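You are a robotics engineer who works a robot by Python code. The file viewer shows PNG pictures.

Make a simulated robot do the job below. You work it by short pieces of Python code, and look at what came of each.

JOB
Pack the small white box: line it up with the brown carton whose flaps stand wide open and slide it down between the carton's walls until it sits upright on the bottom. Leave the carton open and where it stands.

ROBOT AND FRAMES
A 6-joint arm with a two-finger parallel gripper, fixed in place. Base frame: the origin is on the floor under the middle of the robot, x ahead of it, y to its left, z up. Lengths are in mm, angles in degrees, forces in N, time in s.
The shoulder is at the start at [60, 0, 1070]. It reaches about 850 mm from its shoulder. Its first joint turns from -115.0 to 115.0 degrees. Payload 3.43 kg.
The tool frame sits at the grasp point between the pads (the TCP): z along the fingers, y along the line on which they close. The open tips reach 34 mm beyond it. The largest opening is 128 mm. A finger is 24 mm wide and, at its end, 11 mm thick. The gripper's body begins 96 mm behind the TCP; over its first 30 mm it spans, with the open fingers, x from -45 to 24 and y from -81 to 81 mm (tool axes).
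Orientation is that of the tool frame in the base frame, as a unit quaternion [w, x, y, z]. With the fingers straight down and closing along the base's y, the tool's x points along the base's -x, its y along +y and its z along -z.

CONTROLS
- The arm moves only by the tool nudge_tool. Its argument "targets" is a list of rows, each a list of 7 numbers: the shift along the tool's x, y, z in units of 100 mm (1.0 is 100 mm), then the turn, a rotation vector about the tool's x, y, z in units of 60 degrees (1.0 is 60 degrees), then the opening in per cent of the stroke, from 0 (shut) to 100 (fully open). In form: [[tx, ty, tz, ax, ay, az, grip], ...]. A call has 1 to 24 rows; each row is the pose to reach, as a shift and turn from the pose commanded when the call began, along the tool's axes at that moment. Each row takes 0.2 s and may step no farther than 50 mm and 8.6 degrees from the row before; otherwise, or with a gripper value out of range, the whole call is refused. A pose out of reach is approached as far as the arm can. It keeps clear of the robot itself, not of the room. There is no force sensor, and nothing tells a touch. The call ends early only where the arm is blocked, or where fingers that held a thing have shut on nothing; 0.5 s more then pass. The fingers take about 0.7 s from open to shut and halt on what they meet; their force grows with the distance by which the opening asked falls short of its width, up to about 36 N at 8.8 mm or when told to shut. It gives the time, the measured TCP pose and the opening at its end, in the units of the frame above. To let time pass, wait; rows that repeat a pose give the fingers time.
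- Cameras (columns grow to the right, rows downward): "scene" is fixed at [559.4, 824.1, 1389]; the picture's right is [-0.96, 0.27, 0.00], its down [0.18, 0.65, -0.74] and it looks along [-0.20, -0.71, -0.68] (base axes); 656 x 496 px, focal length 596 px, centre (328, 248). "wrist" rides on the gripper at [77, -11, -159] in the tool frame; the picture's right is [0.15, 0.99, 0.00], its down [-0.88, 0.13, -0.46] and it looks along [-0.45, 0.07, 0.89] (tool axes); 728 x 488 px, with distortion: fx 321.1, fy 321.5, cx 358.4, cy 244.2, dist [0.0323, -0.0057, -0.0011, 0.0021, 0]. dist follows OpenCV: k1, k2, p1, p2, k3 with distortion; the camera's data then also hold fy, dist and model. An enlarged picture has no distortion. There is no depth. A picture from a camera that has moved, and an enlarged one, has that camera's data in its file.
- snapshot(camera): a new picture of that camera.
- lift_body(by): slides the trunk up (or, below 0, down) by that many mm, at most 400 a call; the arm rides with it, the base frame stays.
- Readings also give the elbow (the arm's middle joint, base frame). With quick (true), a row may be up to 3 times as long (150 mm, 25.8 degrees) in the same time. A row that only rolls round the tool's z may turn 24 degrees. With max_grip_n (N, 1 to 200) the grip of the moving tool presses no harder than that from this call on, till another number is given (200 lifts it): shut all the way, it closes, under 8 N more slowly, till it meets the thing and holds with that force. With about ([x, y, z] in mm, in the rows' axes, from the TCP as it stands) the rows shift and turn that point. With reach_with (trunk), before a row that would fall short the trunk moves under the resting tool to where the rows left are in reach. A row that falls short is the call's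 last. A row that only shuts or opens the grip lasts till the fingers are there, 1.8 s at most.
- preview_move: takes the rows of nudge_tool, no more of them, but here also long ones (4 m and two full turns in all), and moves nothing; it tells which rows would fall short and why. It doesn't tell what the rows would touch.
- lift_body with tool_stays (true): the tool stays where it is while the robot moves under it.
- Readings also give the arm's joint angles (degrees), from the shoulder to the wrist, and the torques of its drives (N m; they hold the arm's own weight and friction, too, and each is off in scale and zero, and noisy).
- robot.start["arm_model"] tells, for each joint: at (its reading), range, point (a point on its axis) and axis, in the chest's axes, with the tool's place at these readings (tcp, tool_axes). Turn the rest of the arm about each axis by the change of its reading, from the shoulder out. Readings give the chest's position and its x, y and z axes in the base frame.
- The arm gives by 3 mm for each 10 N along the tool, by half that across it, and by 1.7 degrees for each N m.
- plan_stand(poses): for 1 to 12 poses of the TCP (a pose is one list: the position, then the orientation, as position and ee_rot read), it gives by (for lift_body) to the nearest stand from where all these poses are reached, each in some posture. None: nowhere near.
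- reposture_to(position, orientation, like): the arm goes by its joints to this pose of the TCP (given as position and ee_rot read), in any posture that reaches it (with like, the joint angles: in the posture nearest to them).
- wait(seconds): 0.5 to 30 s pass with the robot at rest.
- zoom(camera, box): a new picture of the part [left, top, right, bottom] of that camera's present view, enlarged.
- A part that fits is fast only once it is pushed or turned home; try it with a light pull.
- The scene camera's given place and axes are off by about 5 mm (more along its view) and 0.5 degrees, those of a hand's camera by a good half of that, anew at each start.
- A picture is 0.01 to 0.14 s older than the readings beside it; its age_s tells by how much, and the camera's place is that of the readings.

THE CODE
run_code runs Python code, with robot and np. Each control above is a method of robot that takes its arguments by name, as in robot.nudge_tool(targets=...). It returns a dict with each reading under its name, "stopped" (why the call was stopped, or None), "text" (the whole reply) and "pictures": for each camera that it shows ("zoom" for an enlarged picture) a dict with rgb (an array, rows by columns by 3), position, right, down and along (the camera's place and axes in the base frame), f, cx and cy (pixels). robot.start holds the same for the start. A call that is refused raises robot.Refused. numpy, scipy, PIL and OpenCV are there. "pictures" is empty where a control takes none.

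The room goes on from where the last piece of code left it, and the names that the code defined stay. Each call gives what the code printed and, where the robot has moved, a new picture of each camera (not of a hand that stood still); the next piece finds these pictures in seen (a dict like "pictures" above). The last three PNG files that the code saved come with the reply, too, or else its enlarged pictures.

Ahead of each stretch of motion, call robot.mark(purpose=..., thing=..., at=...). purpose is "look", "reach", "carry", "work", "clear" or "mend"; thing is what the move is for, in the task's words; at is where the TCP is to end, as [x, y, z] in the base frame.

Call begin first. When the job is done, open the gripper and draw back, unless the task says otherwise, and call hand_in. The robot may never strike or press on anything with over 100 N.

Request:
begin()

```text
The code runs in /workdir/runs/start0.
time_s: 0.0
position: [224.4, 323.6, 1063.2]
ee_rot: [0.0, -0.001, 1.0, 0.0]
finger_gap: 127.9
joint angles: [-63.0, 5.1, 0.0, 100.5, 0.0, 74.4, 63.0]
joint torques: [0.05, -10.38, 0.13, -6.04, 0.11, -0.11, -0.16]
elbow: [86.7, 56.2, 1361.1]
trunk travel left (down, up): [-750.0, 240.0]
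chest position: [0.8, 1.1, 1069.4]
chest axes: [[1.0, -0.0002, 0.0], [0.0002, 1.0, 0.0], [0.0, 0.0, 1.0]]
at 0 s; pictures: scene, wrist
```

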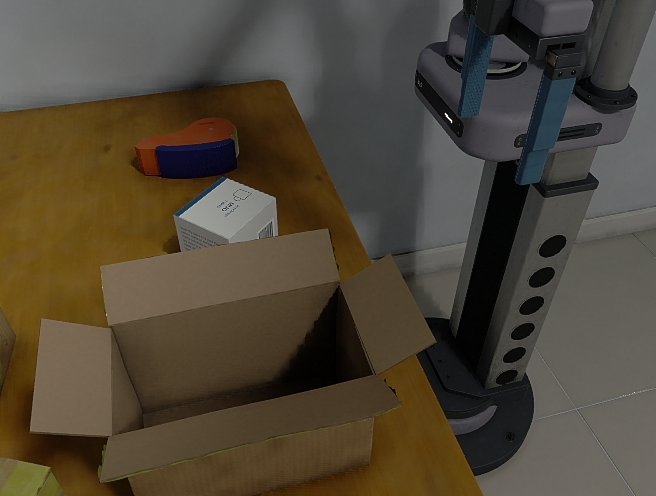

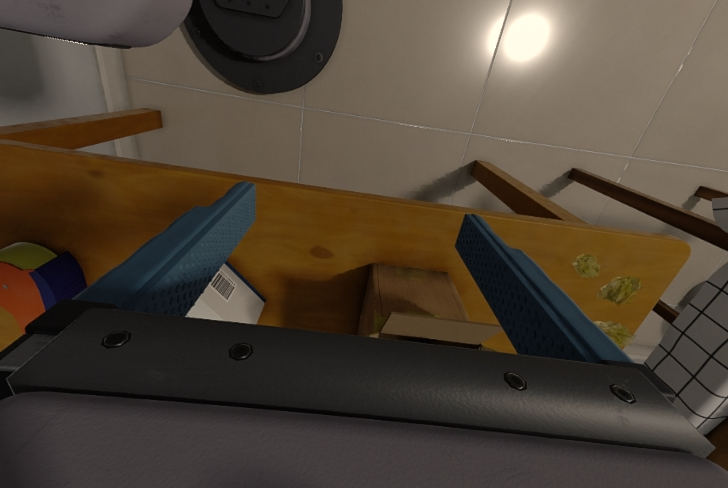

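```python
import numpy as np
from PIL import Image
s=robot.start
for k,v in s.items():
    if k!='pictures': print(k, v)
for c,p in s['pictures'].items():
    print(c,{k:v for k,v in p.items() if k!='rgb'})
z=robot.zoom(camera='scene',box=[160,160,300,266])
p=z['pictures']['zoom']; print({k:v for k,v in p.items() if k!='rgb'},p['rgb'].shape)
Z1=p
Image.fromarray(p['rgb']).save('z1.png')
z=robot.zoom(camera='scene',box=[0,170,450,496])
Z2=z['pictures']['zoom'];print({k:v for k,v in Z2.items() if k!='rgb'},Z2['rgb'].shape)
Image.fromarray(Z2['rgb']).save('z2.png')
z=robot.zoom(camera='wrist',box=[160,230,310,340])
Z3=z['pictures']['zoom'];print({k:v for k,v in Z3.items() if k!='rgb'},Z3['rgb'].shape)
Image.fromarray(Z3['rgb']).save('z3.png')
```

```text
stopped None
text time_s: 0.0
position: [224.4, 323.6, 1063.2]
ee_rot: [0.0, -0.001, 1.0, 0.0]
finger_gap: 127.9
joint angles: [-63.0, 5.1, 0.0, 100.5, 0.0, 74.4, 63.0]
joint torques: [0.05, -10.38, 0.13, -6.04, 0.11, -0.11, -0.16]
elbow: [86.7, 56.2, 1361.1]
trunk travel left (down, up): [-750.0, 240.0]
chest position: [0.8, 1.1, 1069.4]
chest axes: [[1.0, -0.0002, 0.0], [0.0002, 1.0, 0.0], [0.0, 0.0, 1.0]]
time_s 0.0
position [224.4, 323.6, 1063.2]
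ee_rot [0.0, -0.001, 1.0, 0.0]
finger_gap 127.9
joint angles [-63.0, 5.1, 0.0, 100.5, 0.0, 74.4, 63.0]
joint torques [0.05, -10.38, 0.13, -6.04, 0.11, -0.11, -0.16]
elbow [86.7, 56.2, 1361.1]
trunk travel left (down, up) [-750.0, 240.0]
chest position [0.8, 1.1, 1069.4]
chest axes [[1.0, -0.0002, 0.0], [0.0002, 1.0, 0.0], [0.0, 0.0, 1.0]]
arm_model {'at': [-63.02, 5.13, 0.0, 100.48, 0.0, 74.4, 63.03], 'range': [[-112.0, 112.0], [-18.0, 155.0], [0.0, 0.0], [2.0, 147.0], [-164.0, 164.0], [-115.0, 115.0], [-172.0, 172.0]], 'point': [[60.0, 0.0, -100.0], [60.0, 0.0, 0.0], [63.6, 7.1, 88.7], [87.8, 54.7, 292.7], [134.5, 146.3, 300.3], [224.5, 323.2, 244.9], [224.5, 323.2, 174.9]], 'axis': [[0.0, 0.0, -1.0], [-0.8912, 0.4537, 0.0], [0.0, 0.0, 0.0], [-0.8912, 0.4537, 0.0], [0.437, 0.8583, -0.269], [-0.8912, 0.4537, 0.0], [0.0, -0.0001, -1.0]], 'slides': [False, False, False, False, False, False, False], 'tcp': [224.5, 323.1, -6.1], 'tool_axes': [[-1.0, 0.0002, 0.0], [0.0002, 1.0, -0.0001], [0.0, -0.0001, -1.0]]}
scene {'position': array([ 559.4,  824.1, 1389. ]), 'right': array([-0.9633,  0.2684,  0.    ]), 'down': array([ 0.1819,  0.6531, -0.7351]), 'along': array([-0.1973, -0.7081, -0.678 ]), 'f': 596.3, 'cx': 328.0, 'cy': 248.0, 'age_s': 0.068}
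wrist {'position': array([ 147.8,  310.3, 1221.4]), 'right': array([-1.453e-01,  9.894e-01,  2.000e-04]), 'down': array([0.8804, 0.1292, 0.4563]), 'along': array([ 0.4514,  0.0665, -0.8898]), 'f': 321.1, 'cx': 358.4, 'cy': 244.2, 'fy': 321.5, 'dist': array([ 0.0323, -0.0057, -0.0011,  0.0021,  0.    ]), 'model': 'radial', 'age_s': 0.041}
{'position': array([ 559.4,  824.1, 1389. ]), 'right': array([-0.9633,  0.2684,  0.    ]), 'down': array([ 0.1819,  0.6531, -0.7351]), 'along': array([-0.1973, -0.7081, -0.678 ]), 'f': 2790.4, 'cx': 786.6, 'cy': 411.8, 'age_s': 0.068} (496, 656, 3)
{'position': array([ 559.4,  824.1, 1389. ]), 'right': array([-0.9633,  0.2684,  0.    ]), 'down': array([ 0.1819,  0.6531, -0.7351]), 'along': array([-0.1973, -0.7081, -0.678 ]), 'f': 869.3, 'cx': 478.2, 'cy': 134.5, 'age_s': 0.068} (496, 656, 3)
{'position': array([ 147.8,  310.3, 1221.4]), 'right': array([-1.453e-01,  9.894e-01,  2.000e-04]), 'down': array([0.8804, 0.1292, 0.4563]), 'along': array([ 0.4514,  0.0665, -0.8898]), 'f': 1420.7, 'cx': 906.5, 'cy': 62.6, 'age_s': 0.041} (485, 728, 3)
at 0 s; pictures: z1.png, z2.png, z3.png
```

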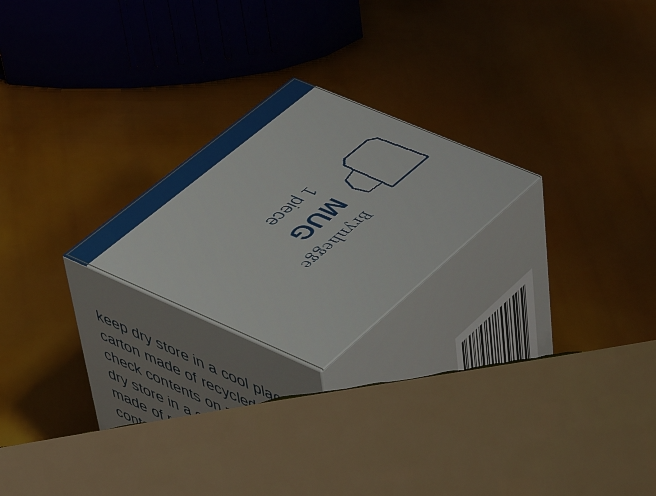

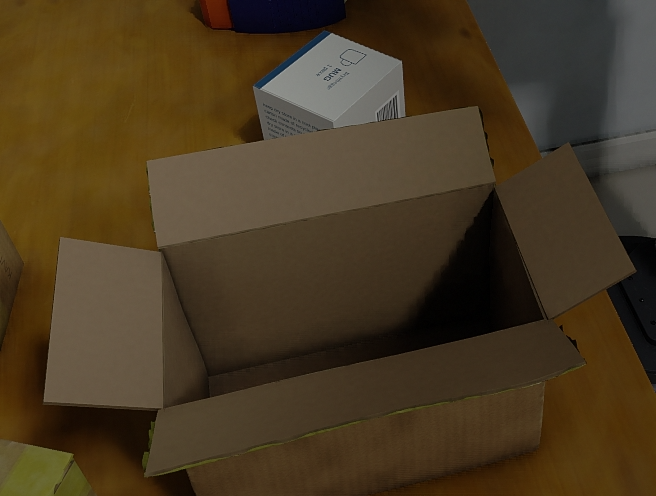

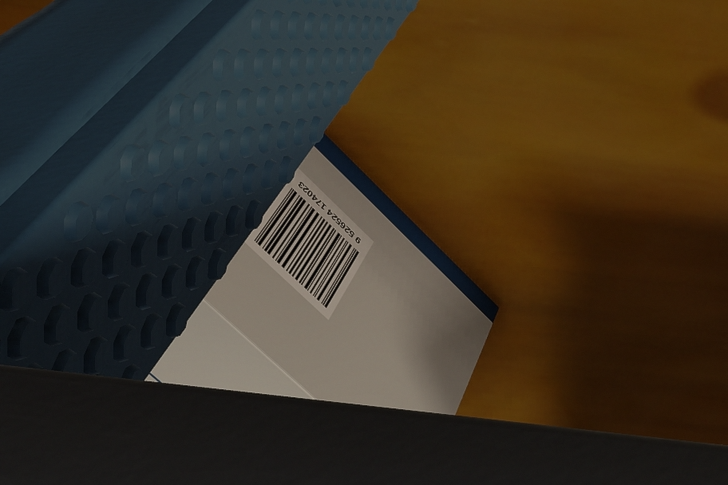

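```python
import cv2
def save(p,name,g=0.6,sc=1.5):
    a=(255*(p['rgb']/255.)**g).astype(np.uint8)
    if sc!=1: a=cv2.resize(a,None,fx=sc,fy=sc,interpolation=cv2.INTER_CUBIC)
    Image.fromarray(a).save(name)
def zoom(cam,box,name=None,g=0.6,sc=1):
    p=robot.zoom(camera=cam,box=box)['pictures']['zoom']
    if name: save(p,name,g,sc)
    return p
def ray(p,u,v):
    x=(u-p['cx'])/p['f']; y=(v-p['cy'])/p.get('fy',p['f'])
    if 'dist' in p and p['dist'] is not None:
        K=np.array([[p['f'],0,p['cx']],[0,p.get('fy',p['f']),p['cy']],[0,0,1]])
        x,y=cv2.undistortPoints(np.array([[[u,v]]],float),K,np.array(p['dist'],float))[0,0]
    d=np.array(p['right'])*x+np.array(p['down'])*y+np.array(p['along'])
    return np.array(p['position'],float),d/np.linalg.norm(d)
def onz(p,u,v,z):
    o,d=ray(p,u,v); return o+d*(z-o[2])/d[2]
def tri(*rs):
    A=np.zeros((3,3));b=np.zeros(3)
    for o,d in rs:
        M=np.eye(3)-np.outer(d,d);A+=M;b+=M@o
    X=np.linalg.solve(A,b)
    return X,[float(np.linalg.norm(np.cross(X-o,d))) for o,d in rs]
def proj(p,X):
    X=np.atleast_2d(np.array(X,float))-np.array(p['position'])
    c=np.stack([X@p['right'],X@p['down'],X@p['along']],1)
    K=np.array([[p['f'],0,p['cx']],[0,p.get('fy',p['f']),p['cy']],[0,0,1]])
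    d=np.array(p['dist'],float) if p.get('dist') is not None else np.zeros(5)
    return cv2.projectPoints(c,np.zeros(3),np.zeros(3),K,d)[0][:,0]
np.set_printoptions(precision=1,suppress=True)
Z4=zoom('wrist',[345,245,515,360],'z4.png')
Z5=zoom('scene',[300,220,480,356],'z5.png')
Z6=zoom('scene',[300,350,493,496],'z6.png')
```

```text
at 0 s; pictures: z4.png, z5.png, z6.png
```

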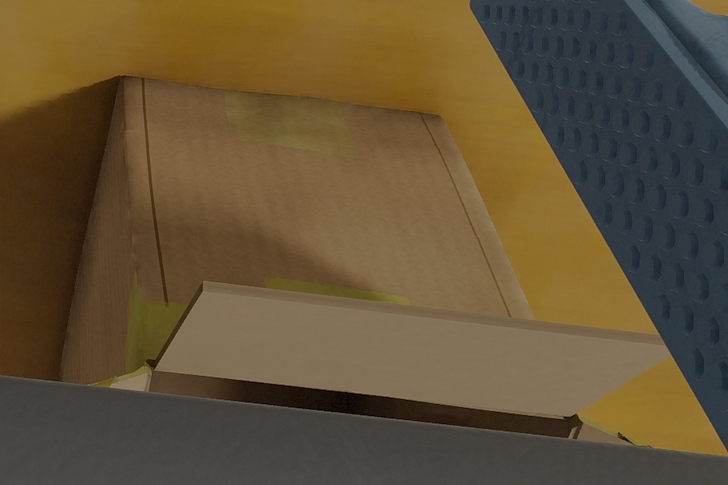

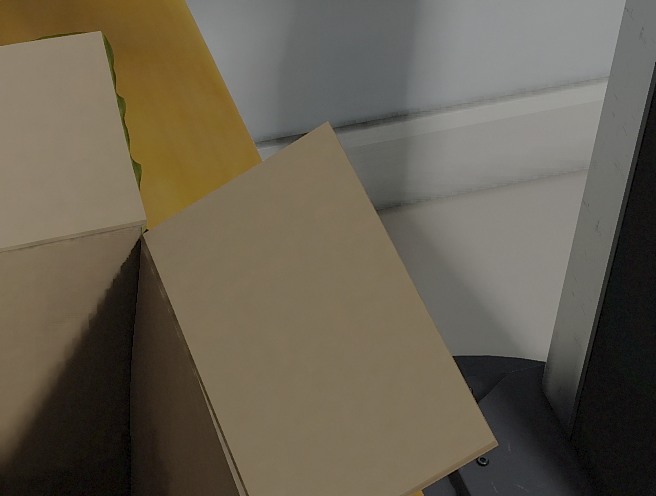

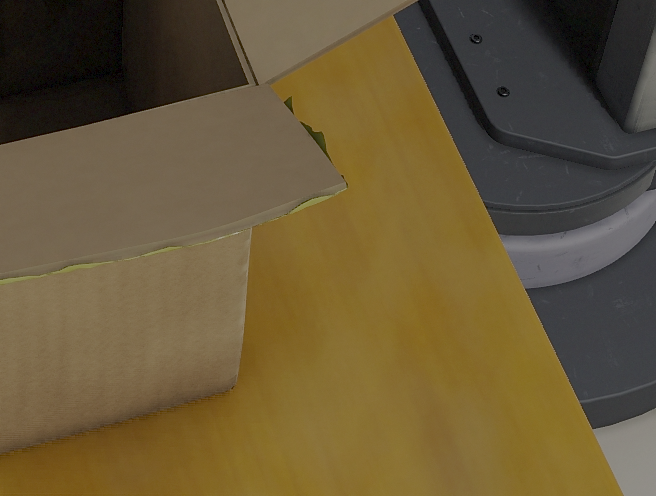

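```python
print('bottom corner',tri(ray(Z6,236,388),ray(Z4,441,116)))
print('flap tip',tri(ray(Z5,328,122),ray(Z4,203,290)))
print('rim -y',tri(ray(Z5,143,235),ray(Z4,152,368)))
print('rim +y',tri(ray(Z6,260,86),ray(Z4,576,420)))
S=s['pictures']['scene'];W=s['pictures']['wrist']
for z in (730,740,750,760,770):
    print(z,'table edge scene',onz(S,290,95,z),onz(Z6,620,490,z),'wrist',onz(W,100,159,z),onz(W,400,203,z),onz(W,650,234,z))
    print('   box bottom', onz(Z3,325,132,z),onz(Z3,499,308,z), 'carton',onz(Z4,121,76,z),onz(Z4,441,116,z))
for z in (820,840,850,860,870,880):
    P=[onz(Z1,*q,z) for q in [(296,78),(542,176),(323,371),(64,257)]]
    print(z,np.array(P).tolist().__repr__()[:0],*P,[round(np.linalg.norm(P[i]-P[(i+1)%4]),1) for i in range(4)])
    print('    wrist top edge',onz(Z3,203,299,z),onz(Z3,315,399,z))
```

```text
bottom corner (array([424. , 511.3, 738.6]), [1.5689625166137515, 1.5689625166136776])
flap tip (array([367.2, 380.9, 941.4]), [2.3929067462961253, 2.3929067462962097])
rim -y (array([424.7, 379.8, 907.7]), [2.718475456780422, 2.718475456780181])
rim +y (array([424.8, 509.9, 911.1]), [1.459849224256929, 1.4598492242570167])
730 table edge scene [ 313.5 -378.1  730. ] [309.8 576.4 730. ] wrist [312.4 -55.8 730. ] [313.7 402.5 730. ] [309.1 820.1 730. ]
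   box bottom [461.5 122.2 730. ] [538.7 192.2 730. ] carton [430.6 376.1 730. ] [430.3 513.9 730. ]
740 table edge scene [ 317.3 -359.9  740. ] [313.6 580.2 740. ] wrist [309.1 -48.4 740. ] [310.3 400.6 740. ] [305.8 809.7 740. ]
   box bottom [455.1 126.  740. ] [530.7 194.6 740. ] carton [424.8 374.8 740. ] [424.5 509.8 740. ]
750 table edge scene [ 321.  -341.6  750. ] [317.4 583.9 750. ] wrist [305.7 -40.9 750. ] [306.9 398.7 750. ] [302.5 799.3 750. ]
   box bottom [448.7 129.8 750. ] [522.8 197.  750. ] carton [419.1 373.5 750. ] [418.8 505.6 750. ]
760 table edge scene [ 324.7 -323.4  760. ] [321.2 587.7 760. ] wrist [302.4 -33.5 760. ] [303.5 396.9 760. ] [299.2 789.  760. ]
   box bottom [442.4 133.7 760. ] [514.8 199.4 760. ] carton [413.3 372.1 760. ] [413.  501.5 760. ]
770 table edge scene [ 328.5 -305.1  770. ] [325.  591.4 770. ] wrist [299. -26. 770.] [300.2 395.  770. ] [295.9 778.6 770. ]
   box bottom [436.  137.5 770. ] [506.9 201.8 770. ] carton [407.6 370.8 770. ] [407.3 497.4 770. ]
820  [511.5  20.4 820. ] [440.9  97.2 820. ] [525.4 174.1 820. ] [597.   97.4 820. ] [np.float64(104.2), np.float64(114.2), np.float64(104.9), np.float64(115.0)]
    wrist top edge [478.1 112.1 820. ] [517.6 148.7 820. ]
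840  [513.2  48.7 840. ] [445.1 122.7 840. ] [526.6 196.9 840. ] [595.6 122.9 840. ] [np.float64(100.6), np.float64(110.2), np.float64(101.2), np.float64(111.0)]
    wrist top edge [461.7 122.  840. ] [499.2 156.7 840. ]
850  [514.   62.8 850. ] [447.2 135.5 850. ] [527.2 208.4 850. ] [595.  135.7 850. ] [np.float64(98.7), np.float64(108.2), np.float64(99.4), np.float64(109.0)]
    wrist top edge [453.4 126.9 850. ] [490.  160.7 850. ]
860  [514.8  76.9 860. ] [449.3 148.3 860. ] [527.8 219.8 860. ] [594.3 148.5 860. ] [np.float64(96.9), np.float64(106.2), np.float64(97.6), np.float64(106.9)]
    wrist top edge [445.2 131.8 860. ] [480.8 164.8 860. ]
870  [515.7  91.1 870. ] [451.3 161.1 870. ] [528.4 231.2 870. ] [593.7 161.3 870. ] [np.float64(95.1), np.float64(104.2), np.float64(95.7), np.float64(104.9)]
    wrist top edge [437.  136.8 870. ] [471.6 168.8 870. ]
880  [516.5 105.2 880. ] [453.4 173.8 880. ] [529.  242.6 880. ] [593. 174. 880.] [np.float64(93.2), np.float64(102.2), np.float64(93.9), np.float64(102.9)]
    wrist top edge [428.7 141.7 880. ] [462.4 172.8 880. ]
at 0 s; pictures: none, as the robot has not moved
```

```python
Z7=zoom('scene',[80,300,190,383],'z7.png')
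Z8=zoom('scene',[80,390,190,473],'z8.png')
Z9=zoom('scene',[300,265,460,386],'z9.png',sc=1.5)
for z in (905,910,915):
    P=[onz(Z2,*q,z) for q in [(161,250),(495,185),(546,320),(162,408)]]
    print(z,*P,[round(np.linalg.norm(P[i]-P[(i+1)%4]),1) for i in range(4)])
```

```text
905 [670.7 375.3 905. ] [421.5 377.5 905. ] [424.  506.5 905. ] [671.4 504.6 905. ] [np.float64(249.2), np.float64(129.0), np.float64(247.4), np.float64(129.3)]
910 [669.5 379.9 910. ] [422.9 382.1 910. ] [425.4 509.8 910. ] [670.2 507.9 910. ] [np.float64(246.6), np.float64(127.7), np.float64(244.8), np.float64(128.0)]
915 [668.4 384.6 915. ] [424.3 386.8 915. ] [426.8 513.1 915. ] [669.  511.2 915. ] [np.float64(244.1), np.float64(126.4), np.float64(242.3), np.float64(126.6)]
at 0 s; pictures: z7.png, z8.png, z9.png
```

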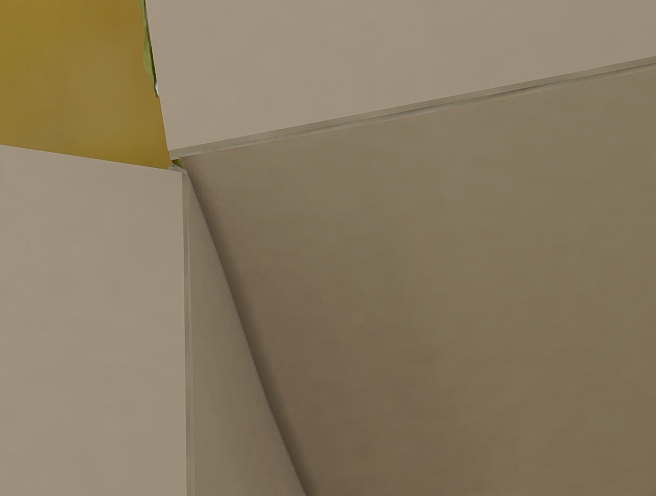

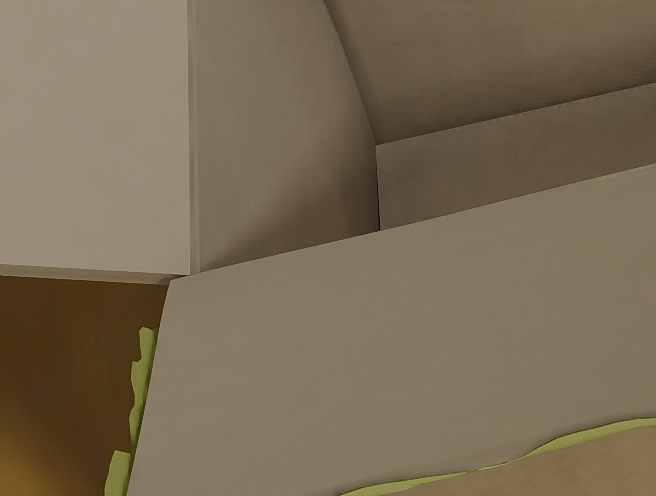

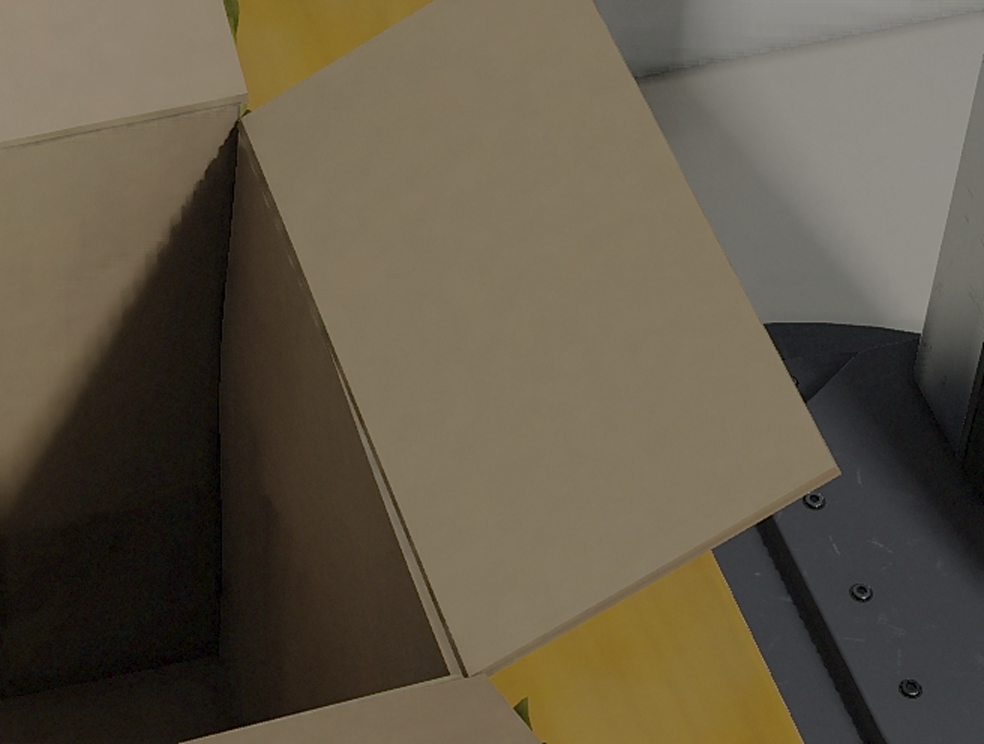

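```python
from scipy.spatial.transform import Rotation as Rot
from scipy.interpolate import CubicSpline
R0=np.diag([-1.,1,-1])
def Ryaw(y): return Rot.from_euler('z',y,degrees=True).as_matrix()@R0
def quat(R):
    q=Rot.from_matrix(R).as_quat(); return [float(q[3]),*map(float,q[:3])]
def Rq(q): return Rot.from_quat([*q[1:],q[0]]).as_matrix()
cmd={'p':np.array(s['position'],float),'yaw':0.0}
def rows_for(poses):
    Rc=Ryaw(cmd['yaw']); out=[]
    for p,y,g in poses:
        t=Rc.T@(np.array(p)-cmd['p'])/100
        r=Rot.from_matrix(Rc.T@Ryaw(y)).as_rotvec(degrees=True)/60
        out.append([*map(float,t),*map(float,r),float(g)])
    return out
def go(poses,**kw):
    r=robot.nudge_tool(targets=rows_for(poses),**kw)
    cmd['p']=np.array(poses[-1][0],float);cmd['yaw']=poses[-1][1]
    print(r['text']); print('stopped',r['stopped'])
    return r
def ease(n):
    t=np.arange(1,n+1)/n; return (1-np.cos(np.pi*t))/2
def bez(P,n):
    P=np.array(P,float); from math import comb
    t=np.linspace(0,1,400)[:,None];k=len(P)-1
    C=sum(comb(k,i)*(1-t)**(k-i)*t**i*P[i] for i in range(k+1))
    L=np.r_[0,np.cumsum(np.linalg.norm(np.diff(C,axis=0),axis=1))]
    return np.stack([np.interp(ease(n)*L[-1],L,C[:,i]) for i in range(3)],1)
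pre=np.array([522,121,925.])
n=14
pts=bez([cmd['p'],[400,200,1050],[522,121,1000],pre],n)
poses=[(p,-47.6*e,100) for p,e in zip(pts,ease(n))]
print(pts)
print(robot.preview_move(targets=rows_for(poses+[([522,121,825],-47.6,100),([522,121,1080],-47.6,100),([547,445,1080],-90.5,100),([547,445,825],-90.5,100)]))['text'])
```

```text
[[ 228.6  320.7 1062.9]
 [ 240.9  312.  1061.8]
 [ 260.9  298.  1059.8]
 [ 287.3  279.6 1056.6]
 [ 319.   257.7 1051.6]
 [ 354.1  233.5 1044.6]
 [ 390.9  208.5 1034.9]
 [ 427.2  183.9 1022.3]
 [ 460.6  161.5 1006.5]
 [ 488.7  142.9  987.4]
 [ 508.7  129.7  965.8]
 [ 519.   122.9  944.8]
 [ 521.8  121.1  930.1]
 [ 522.   121.   925. ]]
would fall short: row 17, 18 (row 17: the arm is stretched; short by 176.0 mm and 23.0 degrees; no clear posture reaches the last pose from here; it does with the tool turned by [21.0, -21.0, 0.0] degrees about the base axes; with reach_with the robot looks for a place from which the rows are in reach)
at 0 s; pictures: scene, wrist
```

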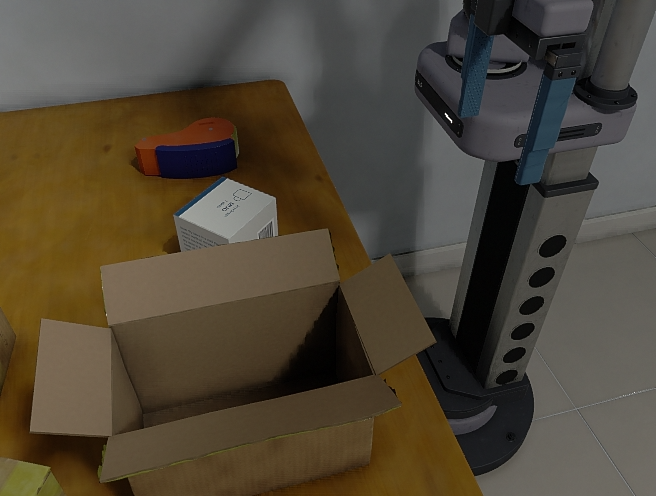

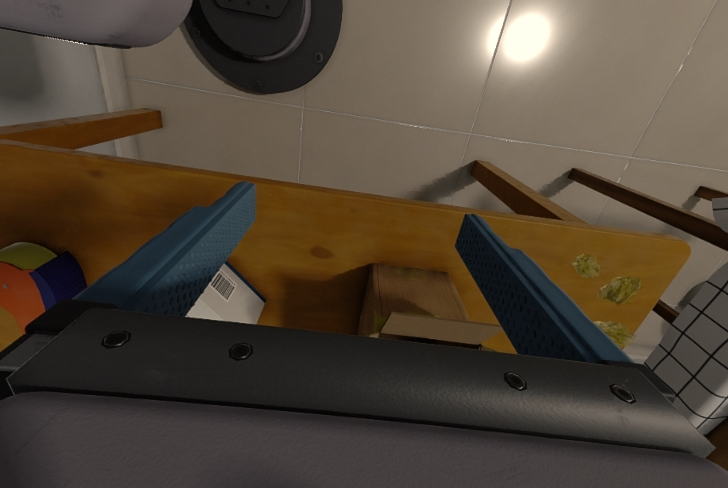

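```python
Z10=zoom('scene',[400,0,656,194],'z10.png',sc=1.5)
for q,x in [((147,160),669.5),((478,106),423)]:
    for z in (920,930,940,950,960):
        X=onz(Z2,*q,z); print(q,X,'len',round(np.hypot(X[1]-380,z-910),1))
for q,x in [((145,474),669.5),((585,364),423)]:
    for z in (910,920,930,940,950):
        X=onz(Z2,*q,z); print(q,X,'len',round(np.hypot(X[1]-511,z-910),1))
for q in [(60,237),(44,403)]:
    for z in (920,930,940,950):
        X=onz(Z2,*q,z); print(q,X)
print('floor corner',[onz(Z8,376,145,z) for z in (735,740,745)],[onz(Z9,219/1.5,656/1.5,z) for z in (735,740,745)])
def Ryt(y,t): return Ryaw(y)@Rot.from_euler('y',t,degrees=True).as_matrix()
print(Ryt(-90,15))
for t in (10,12,13,14,15,17,20):
    for x in (510,520,530):
        r=robot.plan_stand(poses=[[x,442,845,*quat(Ryt(-90.5,t))]])
        r2=robot.plan_stand(poses=[[x,442,z,*quat(Ryt(-90.5,t))] for z in (845,1060)])
        print(t,x,r['text'][:80],'|',r2['text'][:80])
```

```text
(147, 160) [676.8 293.7 920. ] len 86.9
(147, 160) [674.3 305.  930. ] len 77.6
(147, 160) [671.8 316.3 940. ] len 70.4
(147, 160) [669.2 327.6 950. ] len 65.9
(147, 160) [666.7 338.9 960. ] len 64.7
(478, 106) [413.8 300.8 920. ] len 79.8
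(478, 106) [416.9 312.  930. ] len 70.9
(478, 106) [420.  323.1 940. ] len 64.3
(478, 106) [423.1 334.3 950. ] len 60.7
(478, 106) [426.2 345.5 960. ] len 60.8
(145, 474) [680.  548.2 910. ] len 37.2
(145, 474) [677.5 553.9 920. ] len 44.1
(145, 474) [675.  559.7 930. ] len 52.7
(145, 474) [672.4 565.5 940. ] len 62.2
(145, 474) [669.9 571.2 950. ] len 72.3
(585, 364) [412.4 548.  910. ] len 37.0
(585, 364) [415.5 553.7 920. ] len 43.9
(585, 364) [418.5 559.5 930. ] len 52.5
(585, 364) [421.6 565.3 940. ] len 62.0
(585, 364) [424.7 571.  950. ] len 72.1
(60, 237) [735.8 357.8 920. ]
(60, 237) [732.  367.8 930. ]
(60, 237) [728.3 377.7 940. ]
(60, 237) [724.5 387.7 950. ]
(44, 403) [735.6 492.2 920. ]
(44, 403) [731.9 499.3 930. ]
(44, 403) [728.1 506.4 940. ]
(44, 403) [724.3 513.5 950. ]
floor corner [array([672.1, 372.8, 735. ]), array([671.3, 376.2, 740. ]), array([670.4, 379.7, 745. ])] [array([424.1, 375.8, 735. ]), array([425.1, 379.3, 740. ]), array([426.1, 382.7, 745. ])]
[[-0.   1.  -0. ]
 [ 1.   0.   0.3]
 [ 0.3  0.  -1. ]]
10 510 by: None | by: None
10 520 by: None | by: None
10 530 by: None | by: None
12 510 by: None | by: None
12 520 by: None | by: None
12 530 by: None | by: None
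13 510 by: None | by: None
13 520 by: None | by: None
13 530 by: None | by: None
14 510 by: None | by: None
14 520 by: None | by: None
14 530 by: None | by: None
15 510 by: None | by: None
15 520 by: None | by: None
15 530 by: None | by: None
17 510 by: None | by: None
17 520 by: None | by: None
17 530 by: None | by: None
20 510 by: 0.0 | by: None
20 520 by: None | by: None
20 530 by: None | by: None
at 0 s; pictures: scene, wrist, z10.png
```

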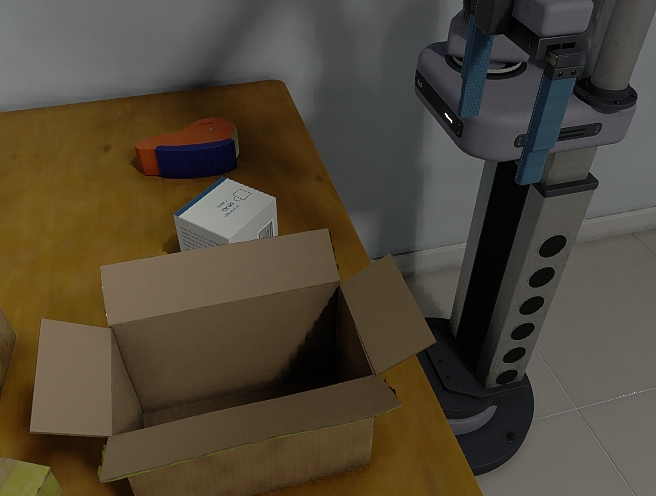

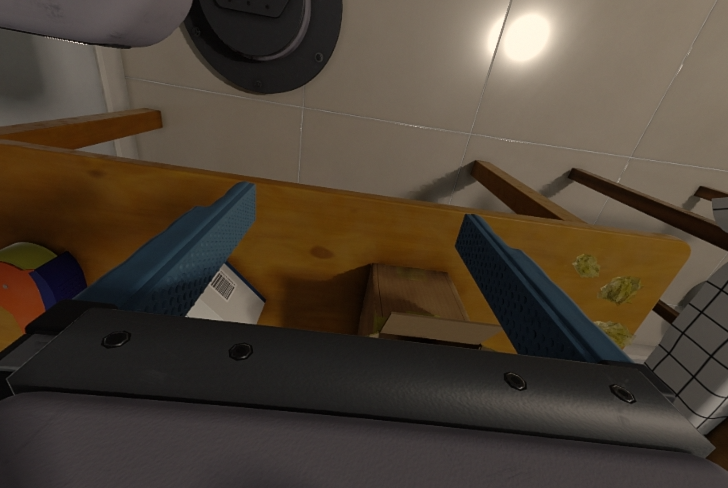

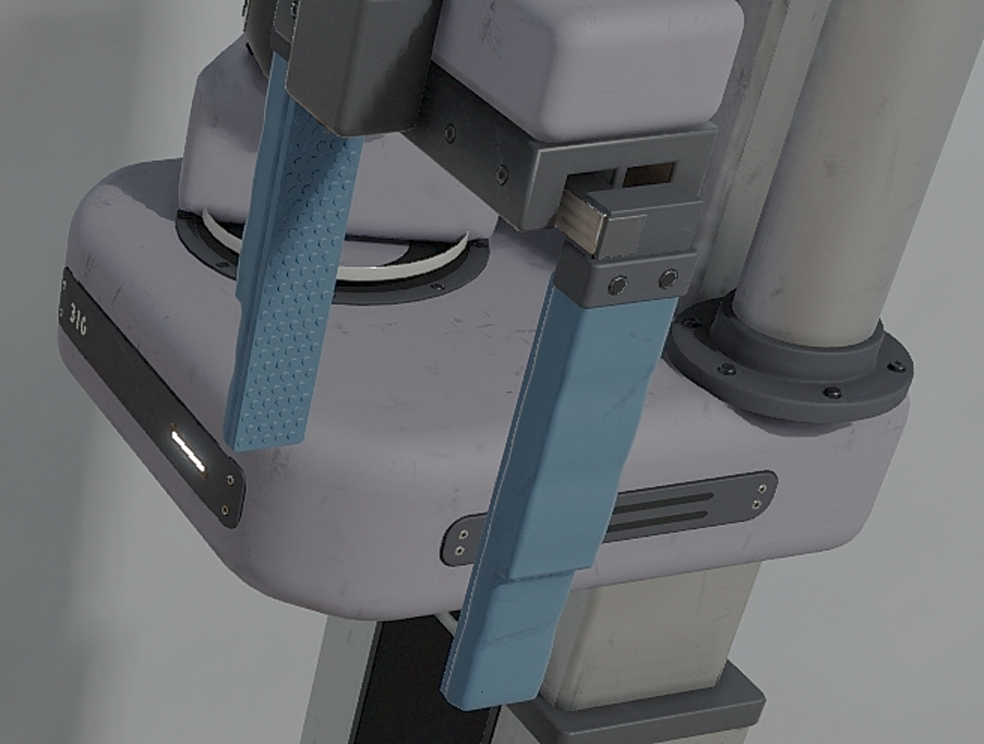

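```python
cmd={'p':np.array(s['position'],float),'R':R0.copy()}
def rows_for(poses):
    Rc=cmd['R']; out=[]
    for p,R,g in poses:
        t=Rc.T@(np.array(p)-cmd['p'])/100
        r=Rot.from_matrix(Rc.T@R).as_rotvec(degrees=True)/60
        out.append([*map(float,t),*map(float,r),float(g)])
    return out
def go(poses,**kw):
    r=robot.nudge_tool(targets=rows_for(poses),**kw)
    cmd['p']=np.array(poses[-1][0],float);cmd['R']=poses[-1][1]
    print(r['text']); print('stopped',r['stopped'])
    return r
for t in (12,14,15,16,18,20,22):
    for x in (505,515,525):
        R=Ryt(-90.5,t); p=np.array([x,442,845.]); w=p-251*R[:,2]-[60.8,1.1,1069.4]
        r=robot.preview_move(targets=rows_for([([522,121,900],Ryt(-47.6,t),100),([480,380,860],R,100),(p,R,100)]))
        print(t,x,round(np.linalg.norm(w),1),r['text'][:150])
```

```text
12 505 590.3 every row is in reach
12 515 597.9 every row is in reach
12 525 605.5 every row is in reach
14 505 584.6 every row is in reach
14 515 592.2 every row is in reach
14 525 599.9 every row is in reach
15 505 581.8 every row is in reach
15 515 589.4 every row is in reach
15 525 597.2 every row is in reach
16 505 579.0 every row is in reach
16 515 586.7 every row is in reach
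16 525 594.5 every row is in reach
18 505 573.5 every row is in reach
18 515 581.3 every row is in reach
18 525 589.1 every row is in reach
20 505 568.2 every row is in reach
20 515 576.0 every row is in reach
20 525 583.9 every row is in reach
22 505 563.0 every row is in reach
22 515 570.9 every row is in reach
22 525 578.9 every row is in reach
at 0 s; pictures: scene, wrist
```

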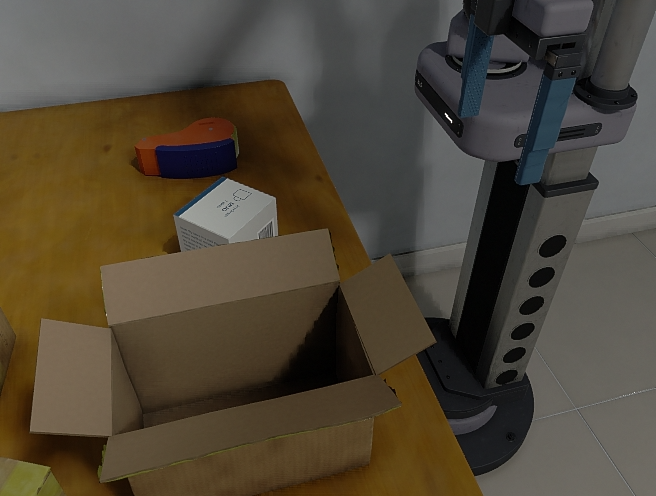

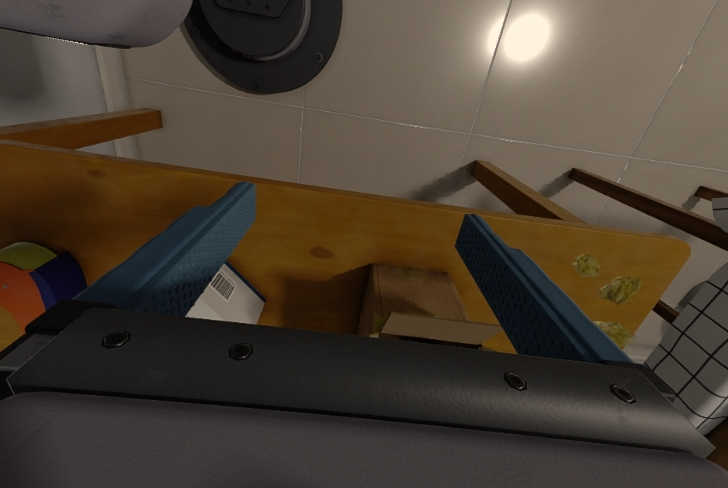

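```python
TILT=15
Rg=Ryt(-47.6,TILT)
g0=np.array([522,121,843.])
pre=g0-85*Rg[:,2]
n=15
pts=bez([cmd['p'],[400,200,1055],g0-160*Rg[:,2],pre],n)
poses=[(p,Ryt(-47.6*e,TILT*e),100) for p,e in zip(pts,ease(n))]
print(pre,np.linalg.norm(np.diff(pts,axis=0),axis=1).max())
pv=robot.preview_move(targets=rows_for(poses))['text'];print(pv)
if pv.startswith('every'):
    robot.mark(purpose='reach',thing='small white box',at=g0.tolist())
    r1=go(poses)
    W1=robot.snapshot(camera='wrist')['pictures']['wrist']
    save(W1,'w1.png',sc=1.5)
```

```text
[536.8 104.8 925.1] 45.34486702686259
every row is in reach
time_s: 3.4
position: [537.0, 103.8, 924.8]
ee_rot: [-0.121, 0.4, 0.907, 0.051]
finger_gap: 127.9
joint angles: [-6.2, 44.4, 0.0, 69.3, 12.2, 75.9, 49.7]
joint torques: [-0.83, -18.82, 0.16, -5.8, 0.3, 0.0, -0.11]
elbow: [290.4, 24.4, 1256.1]
joints allow a turn about the tool's z of: [120.0, -220.0]
trunk travel left (down, up): [-750.0, 240.0]
chest position: [0.9, 1.1, 1069.5]
chest axes: [[1.0, 0.0, -0.0001], [0.0, 1.0, 0.0], [0.0001, 0.0, 1.0]]
stopped None
at 3 s; pictures: scene, wrist, w1.png
```

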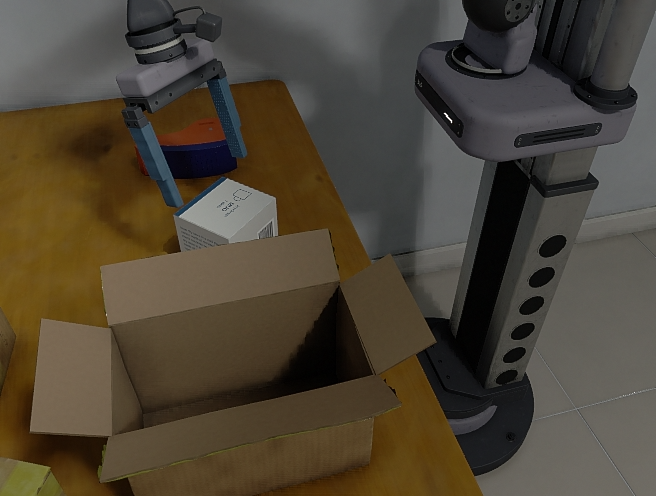

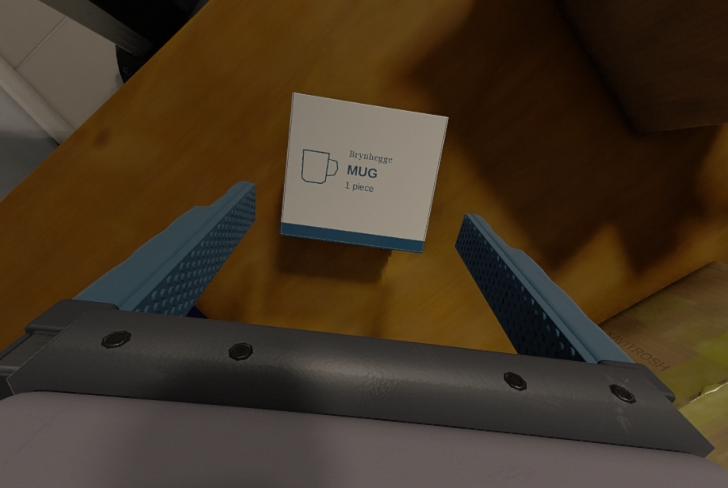

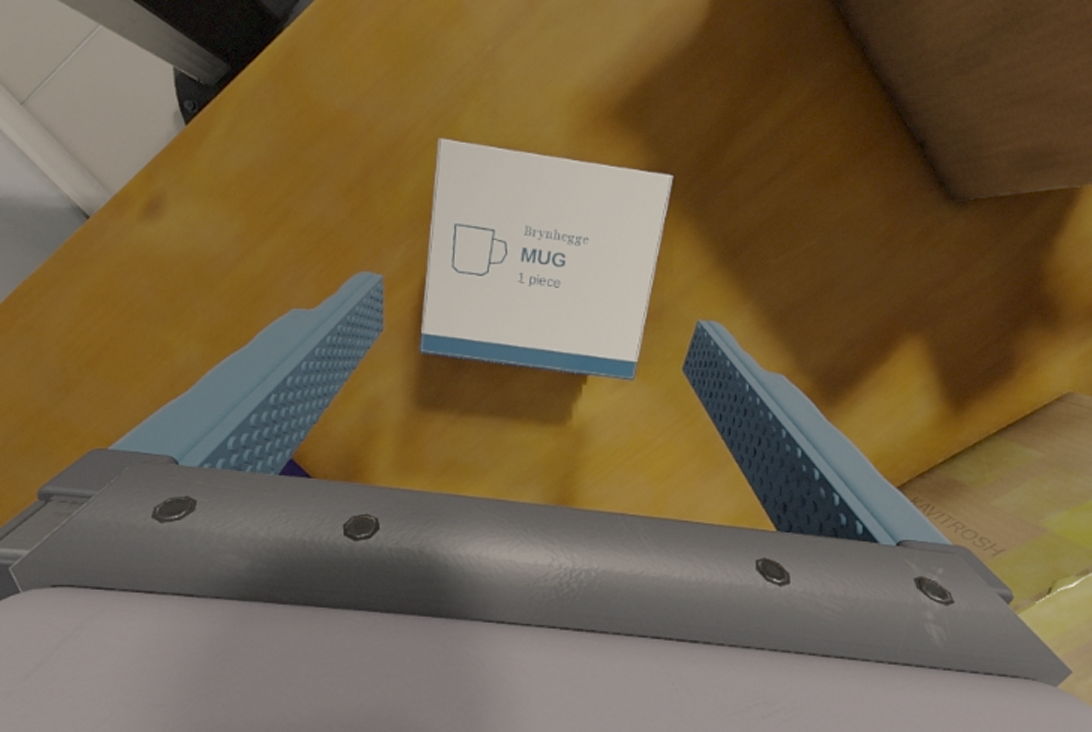

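```python
Z11=zoom('wrist',[225,80,495,261],'z11.png')
Z12=zoom('scene',[100,60,310,219],'z12.png',sc=1.5)
Z13=zoom('wrist',[530,0,728,150],'z13.png')
wc=[(420.5,351.5),(439.5,139),(673,175),(634,379.5)]
wc=[((a+.5)/1.5-.5,(b+.5)/1.5-.5) for a,b in wc]
sc=[(296,78),(542,176),(323,371),(64,257)]
P=[]
for a,b in zip(wc,sc):
    X,e=tri(ray(W1,*a),ray(Z1,*b));P.append(X);print(X,e)
print([np.linalg.norm(P[i]-P[(i+1)%4]) for i in range(4)],np.mean(P,0))
for z in (835,840,845,850):
    P=[onz(W1,*a,z) for a in wc]
    print(z,np.mean(P,0),np.array([np.linalg.norm(P[i]-P[(i+1)%4]) for i in range(4)]),np.array([np.degrees(np.arctan2(*(P[(i+1)%4]-P[i])[[1,0]]))%90 for i in range(4)]))
Rm=Rq(r1['ee_rot']);pm=np.array(r1['position'])
tips=[pm+Rm@np.array([x,y,34]) for y in (-64,64) for x in (-12,12)]
print(proj(Z11,tips),proj(Z12,tips)*1.5)
print(proj(Z10,[np.array(s['position'])+R0@np.array([x,y,34]) for y in (-64,64,75) for x in (-12,12)])*1.5)
```

```text
[510.7  46.7 838.4] [2.335144746089464, 2.335144746089616]
[441.5 126.2 844. ] [4.382583736317099, 4.382583736317153]
[524.5 204.2 846.1] [2.4407646655687003, 2.4407646655686044]
[594.8 127.3 843.1] [0.6230743083394139, 0.6230743083394364]
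[np.float64(105.55075553269782), np.float64(113.94860870373734), np.float64(104.29081248700061), np.float64(116.575699783181)] [517.9 126.1 842.9]
835 [515.6 127.  835. ] [109.1 120.4 109.5 120.5] [42.7 42.8 42.7 42.7]
840 [515.5 126.9 840. ] [107.1 118.1 107.4 118.2] [42.7 42.8 42.7 42.7]
845 [515.3 126.7 845. ] [105.  115.8 105.3 115.9] [42.7 42.8 42.7 42.7]
850 [515.1 126.6 850. ] [102.9 113.6 103.3 113.6] [42.7 42.8 42.7 42.7]
[[ 93.7 367.2]
 [ 94.8 270.4]
 [611.1 438.2]
 [639.3 349. ]] [[630.6 427.7]
 [686.2 432.7]
 [355.8 637. ]
 [412.3 646. ]]
[[242.2 424.4]
 [313.  413.9]
 [445.4 657. ]
 [525.  643.1]
 [465.7 680.2]
 [546.1 666. ]]
at 3 s; pictures: z11.png, z12.png, z13.png
```

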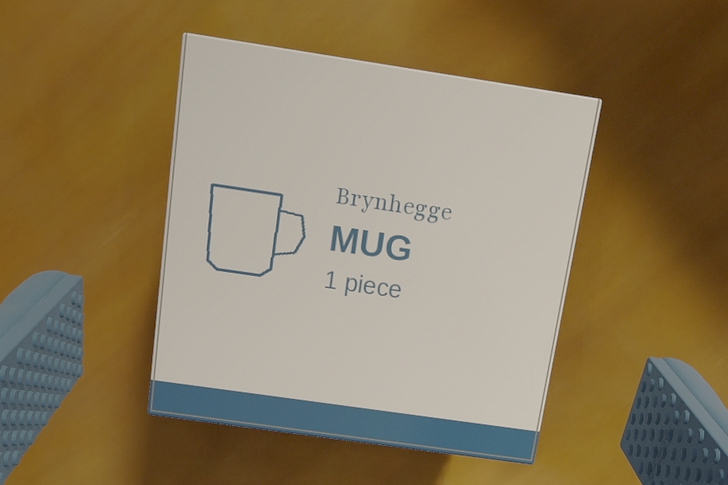

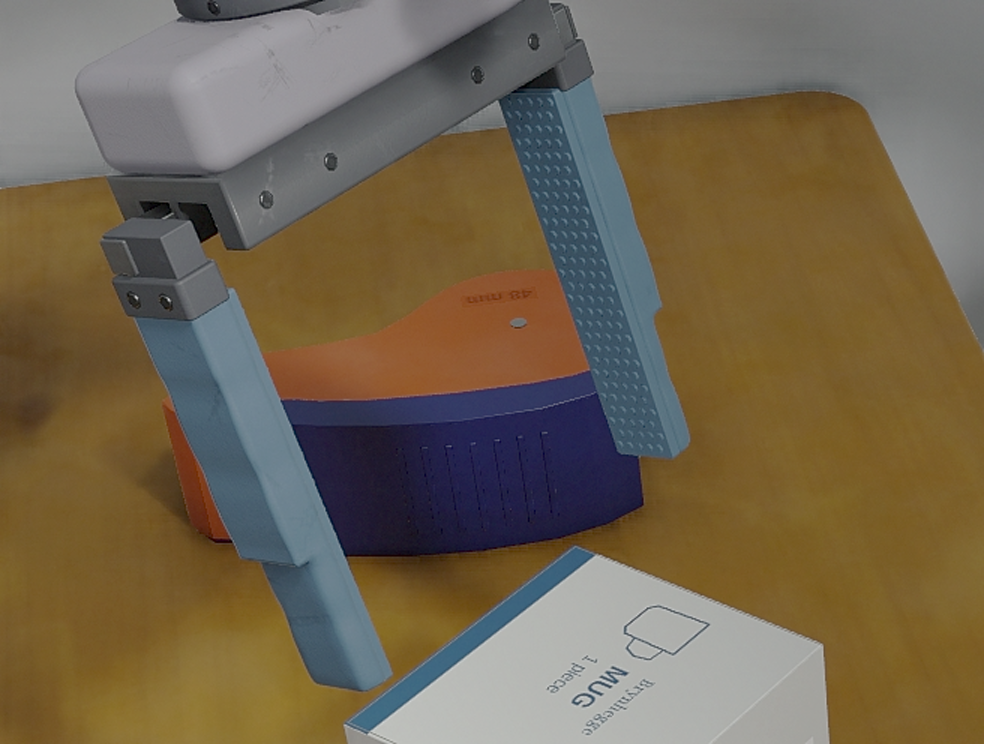

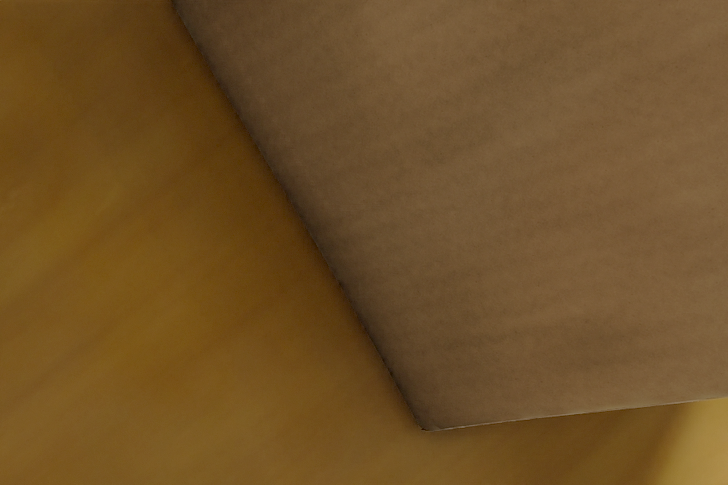

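```python
from scipy.optimize import least_squares
def u15(a,b): return ((a+.5)/1.5-.5,(b+.5)/1.5-.5)
T0=(np.array(s['position']),Rq(s['ee_rot']));T1=(pm,Rm)
names=dict(sp=[0,0,0],sr=[0,0,0],wp=[0,0,0],wr=[0,0,0],box=[515,127,42.7,111,101,855],zt=[740],fg=[65,11.5,34],
           car=[547,445,-0.5,250,135,912],wall=[3.5],ft=[367,381,941])
idx={};x0=[]
for k,v in names.items(): idx[k]=slice(len(x0),len(x0)+len(v));x0+=v
x0=np.array(x0,float)
def fix(p,x,T=None):
    q=dict(p)
    if T is None: dp=x[idx['sp']];dR=Rot.from_rotvec(x[idx['sr']],degrees=True).as_matrix()
    else: dp=T[1]@x[idx['wp']];dR=Rot.from_rotvec(T[1]@x[idx['wr']],degrees=True).as_matrix()
    q['position']=np.array(p['position'])+dp
    for k in('right','down','along'): q[k]=dR@np.array(p[k])
    return q
def rect(c,a,b,z,ins=0):
    t=np.radians(c[2]);u=np.array([np.cos(t),np.sin(t),0]);v=np.array([-np.sin(t),np.cos(t),0])
    return np.array([c[0],c[1],z])+u*a*(c[3]/2-ins)+v*b*(c[4]/2-ins)
BT=lambda a,b:(lambda x:rect(x[idx['box']],a,b,x[idx['box']][5]))
BB=lambda a,b:(lambda x:rect(x[idx['box']],a,b,x[idx['zt']][0]))
CB=lambda a,b:(lambda x:rect(x[idx['car']],a,b,x[idx['zt']][0]))
CT=lambda a,b:(lambda x:rect(x[idx['car']],a,b,x[idx['car']][5],x[idx['wall']][0]))
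CF=lambda a,b:(lambda x:rect(x[idx['car']],a,b,x[idx['zt']][0]+x[idx['wall']][0],x[idx['wall']][0]))
FT=lambda T,a,b:(lambda x:T[0]+T[1]@(x[idx['fg']][[1,0,2]]*[a,b,1]))
obs=[]
for ab,q1,q2 in zip([(-1,-1),(-1,1),(1,1),(1,-1)],sc,[(148,414),(184,32.5),(602,99),(537,464)]):
    obs+=[(Z1,None,BT(*ab),q1,1.5),(Z11,T1,BT(*ab),q2,1.2)]
obs+=[(Z3,T0,BB(1,1),(499,308),2)]
for ab,q in zip([(-1,-1),(1,-1),(-1,1),(1,1)],[(83,375),(83,277),(620,447),(648,357)]): obs.append((Z11,T1,FT(T1,*ab),q,2))
for ab,q in zip([(-1,-1),(1,-1),(1,1)],[(618,453),(673,458),(392,676)]): obs.append((Z12,None,FT(T1,*ab),u15(*q),2))
for ab,q in zip([(-1,-1),(1,-1),(-1,1)],[(236,451),(304,442),(440,690)]): obs.append((Z10,None,FT(T0,*ab),u15(*q),2))
obs+=[(Z6,None,CB(-1,1),(236,388),4),(Z4,T0,CB(-1,1),(441,116),4),(Z4,T0,CB(-1,-1),(121,76),4),(Z13,T1,CB(1,-1),(424,431),4),
      (Z9,None,CT(-1,-1),u15(239,108),5),(Z7,None,CT(1,-1),(186,157),6),(Z9,None,CT(-1,1),u15(460,677),6),(Z8,None,CT(1,1),(196,274),8),
      (Z8,None,CF(1,-1),(376,145),5),(Z9,None,CF(-1,-1),u15(219,656),4),
      (Z4,T0,CT(-1,-1),(152,370),8),(Z4,T0,CT(-1,1),(576,421),8),
      (Z5,None,lambda x:x[idx['ft']],(328,122),2),(Z4,T0,lambda x:x[idx['ft']],(203,291),3)]
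lines=[(Z3,T0,BT(-1,1),BT(1,1),(203,299),2),(Z3,T0,BT(-1,1),BT(1,1),(315,399),2),(Z3,T0,BB(-1,1),BB(1,1),(326,133),2),(Z3,T0,BT(1,1),BB(1,1),(456,413),2)]
def res(x):
    r=[]
    for p,T,f,q,sg in obs: r+=list((proj(fix(p,x,T),f(x))[0]-q)/sg)
    for p,T,f,g,q,sg in lines:
        a,b=proj(fix(p,x,T),[f(x),g(x)]);d=(b-a)/np.linalg.norm(b-a);e=np.array(q)-a;r.append((d[0]*e[1]-d[1]*e[0])/sg)
    r+=list(x[idx['sp']]/5)+list(x[idx['sr']]/.5)+list(x[idx['wp']]/3)+list(x[idx['wr']]/.3)
    r+=list((x[idx['fg']]-[64.5,12,34])/[1.5,.7,1.5])+[(x[idx['wall']][0]-3.5)/1.5]
    return np.array(r)
sol=least_squares(res,x0);X=sol.x
sd=np.sqrt(np.diag(np.linalg.inv(sol.jac.T@sol.jac)))
with np.printoptions(precision=2):
    for k in idx: print(k,X[idx[k]],'+-',sd[idx[k]])
print(sol.fun)
```

```text
sp [-1.8  -3.92  0.33] +- [2.61 1.61 2.36]
sr [-0.38  0.51  0.05] +- [0.15 0.15 0.15]
wp [ 0.43 -1.03  4.5 ] +- [0.6  0.53 1.55]
wr [-0.25 -0.22 -0.2 ] +- [0.13 0.12 0.1 ]
box [514.78 127.04  42.89 110.    99.45 854.68] +- [0.34 0.37 0.15 0.41 0.36 1.32]
zt [750.33] +- [1.45]
fg [64.79 11.85 32.58] +- [0.32 0.21 1.25]
car [540.84 440.43  -0.16 246.96 132.95 916.55] +- [0.95 0.85 0.24 1.22 1.16 1.66]
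wall [2.21] +- [0.65]
ft [361.58 378.06 948.44] +- [0.76 0.73 1.46]
[-0.9 -0.2  0.7 -0.2  0.4 -0.2 -0.7  0.2 -0.3  0.4  0.9 -0.   0.1 -0.2
 -1.7 -0.5  0.7 -0.  -0.  -0.6  0.3 -0.5 -0.3  0.4  0.4  0.7  0.5  0.2
  0.5  0.4  0.6 -0.5 -0.6  0.3  0.1 -0.1  0.3 -0.2 -0.3 -0.4  0.5 -0.
 -0.3 -0.6  0.1  0.4 -0.6  0.2  0.2  0.1  0.4  0.4 -0.4 -0.3  0.5  0.5
  0.3  0.1 -0.4  0.4 -0.2  0.1 -0.2 -0.2  0.3 -0.2 -0.3 -0.1 -0.8 -0.8
 -0.4 -0.8  0.1 -0.8  1.   0.1  0.1 -0.3  1.5 -0.8 -0.7 -0.7  0.2 -0.2
 -0.9 -0.9]
at 3 s; pictures: none, as the robot has not moved
```

```python
print('measured yaw',np.degrees(np.arctan2(Rm[1,1],Rm[0,1]))-90,'tilt',np.degrees(np.arcsin(Rm[2,0])),np.degrees(np.arcsin(Rm[2,1])))
YG=-47.15
Rg=Ryt(YG,TILT)
hx=Ryaw(YG)[:,0]
g=np.array([514.7,127.6,850.])-2*hx
n=8
pts=bez([cmd['p'],g-45*Rg[:,2],g],n)
poses=[(p,Ryt(-47.6+(YG+47.6)*min(1,2*e),TILT),100) for p,e in zip(pts,ease(n))]
print([round(float((p-g)@Rg[:,1]),1) for p in pts])
poses.append((g,Rg,0))
robot.mark(purpose='reach',thing='small white box',at=g.tolist())
r2=go(poses,max_grip_n=28)
W2=robot.snapshot(camera='wrist')['pictures']['wrist'];save(W2,'w2.png',sc=1.5)
Z14=zoom('scene',[150,140,320,268],'z14.png',sc=1.5)
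```

```text
measured yaw -47.56380525252484 tilt 15.0891915987803 -0.2455972331058755
[0.6, 0.5, 0.3, 0.2, 0.1, 0.0, 0.0, 0.0]
time_s: 9.3
position: [515.9, 125.7, 850.4]
ee_rot: [-0.12, 0.398, 0.908, 0.051]
finger_gap: 0.0
joint angles: [-9.0, 47.5, 0.0, 79.1, 13.8, 62.7, 49.0]
joint torques: [0.28, -18.49, 0.22, -5.78, 0.33, 0.1, -0.14]
elbow: [298.9, 34.5, 1243.0]
joints allow a turn about the tool's z of: [120.0, -220.0]
trunk travel left (down, up): [-750.0, 240.0]
chest position: [0.8, 1.1, 1069.4]
chest axes: [[1.0, 0.0, 0.0], [0.0, 1.0, 0.0], [0.0, 0.0, 1.0]]
stopped None
at 9 s; pictures: scene, wrist, w2.png, z14.png
```

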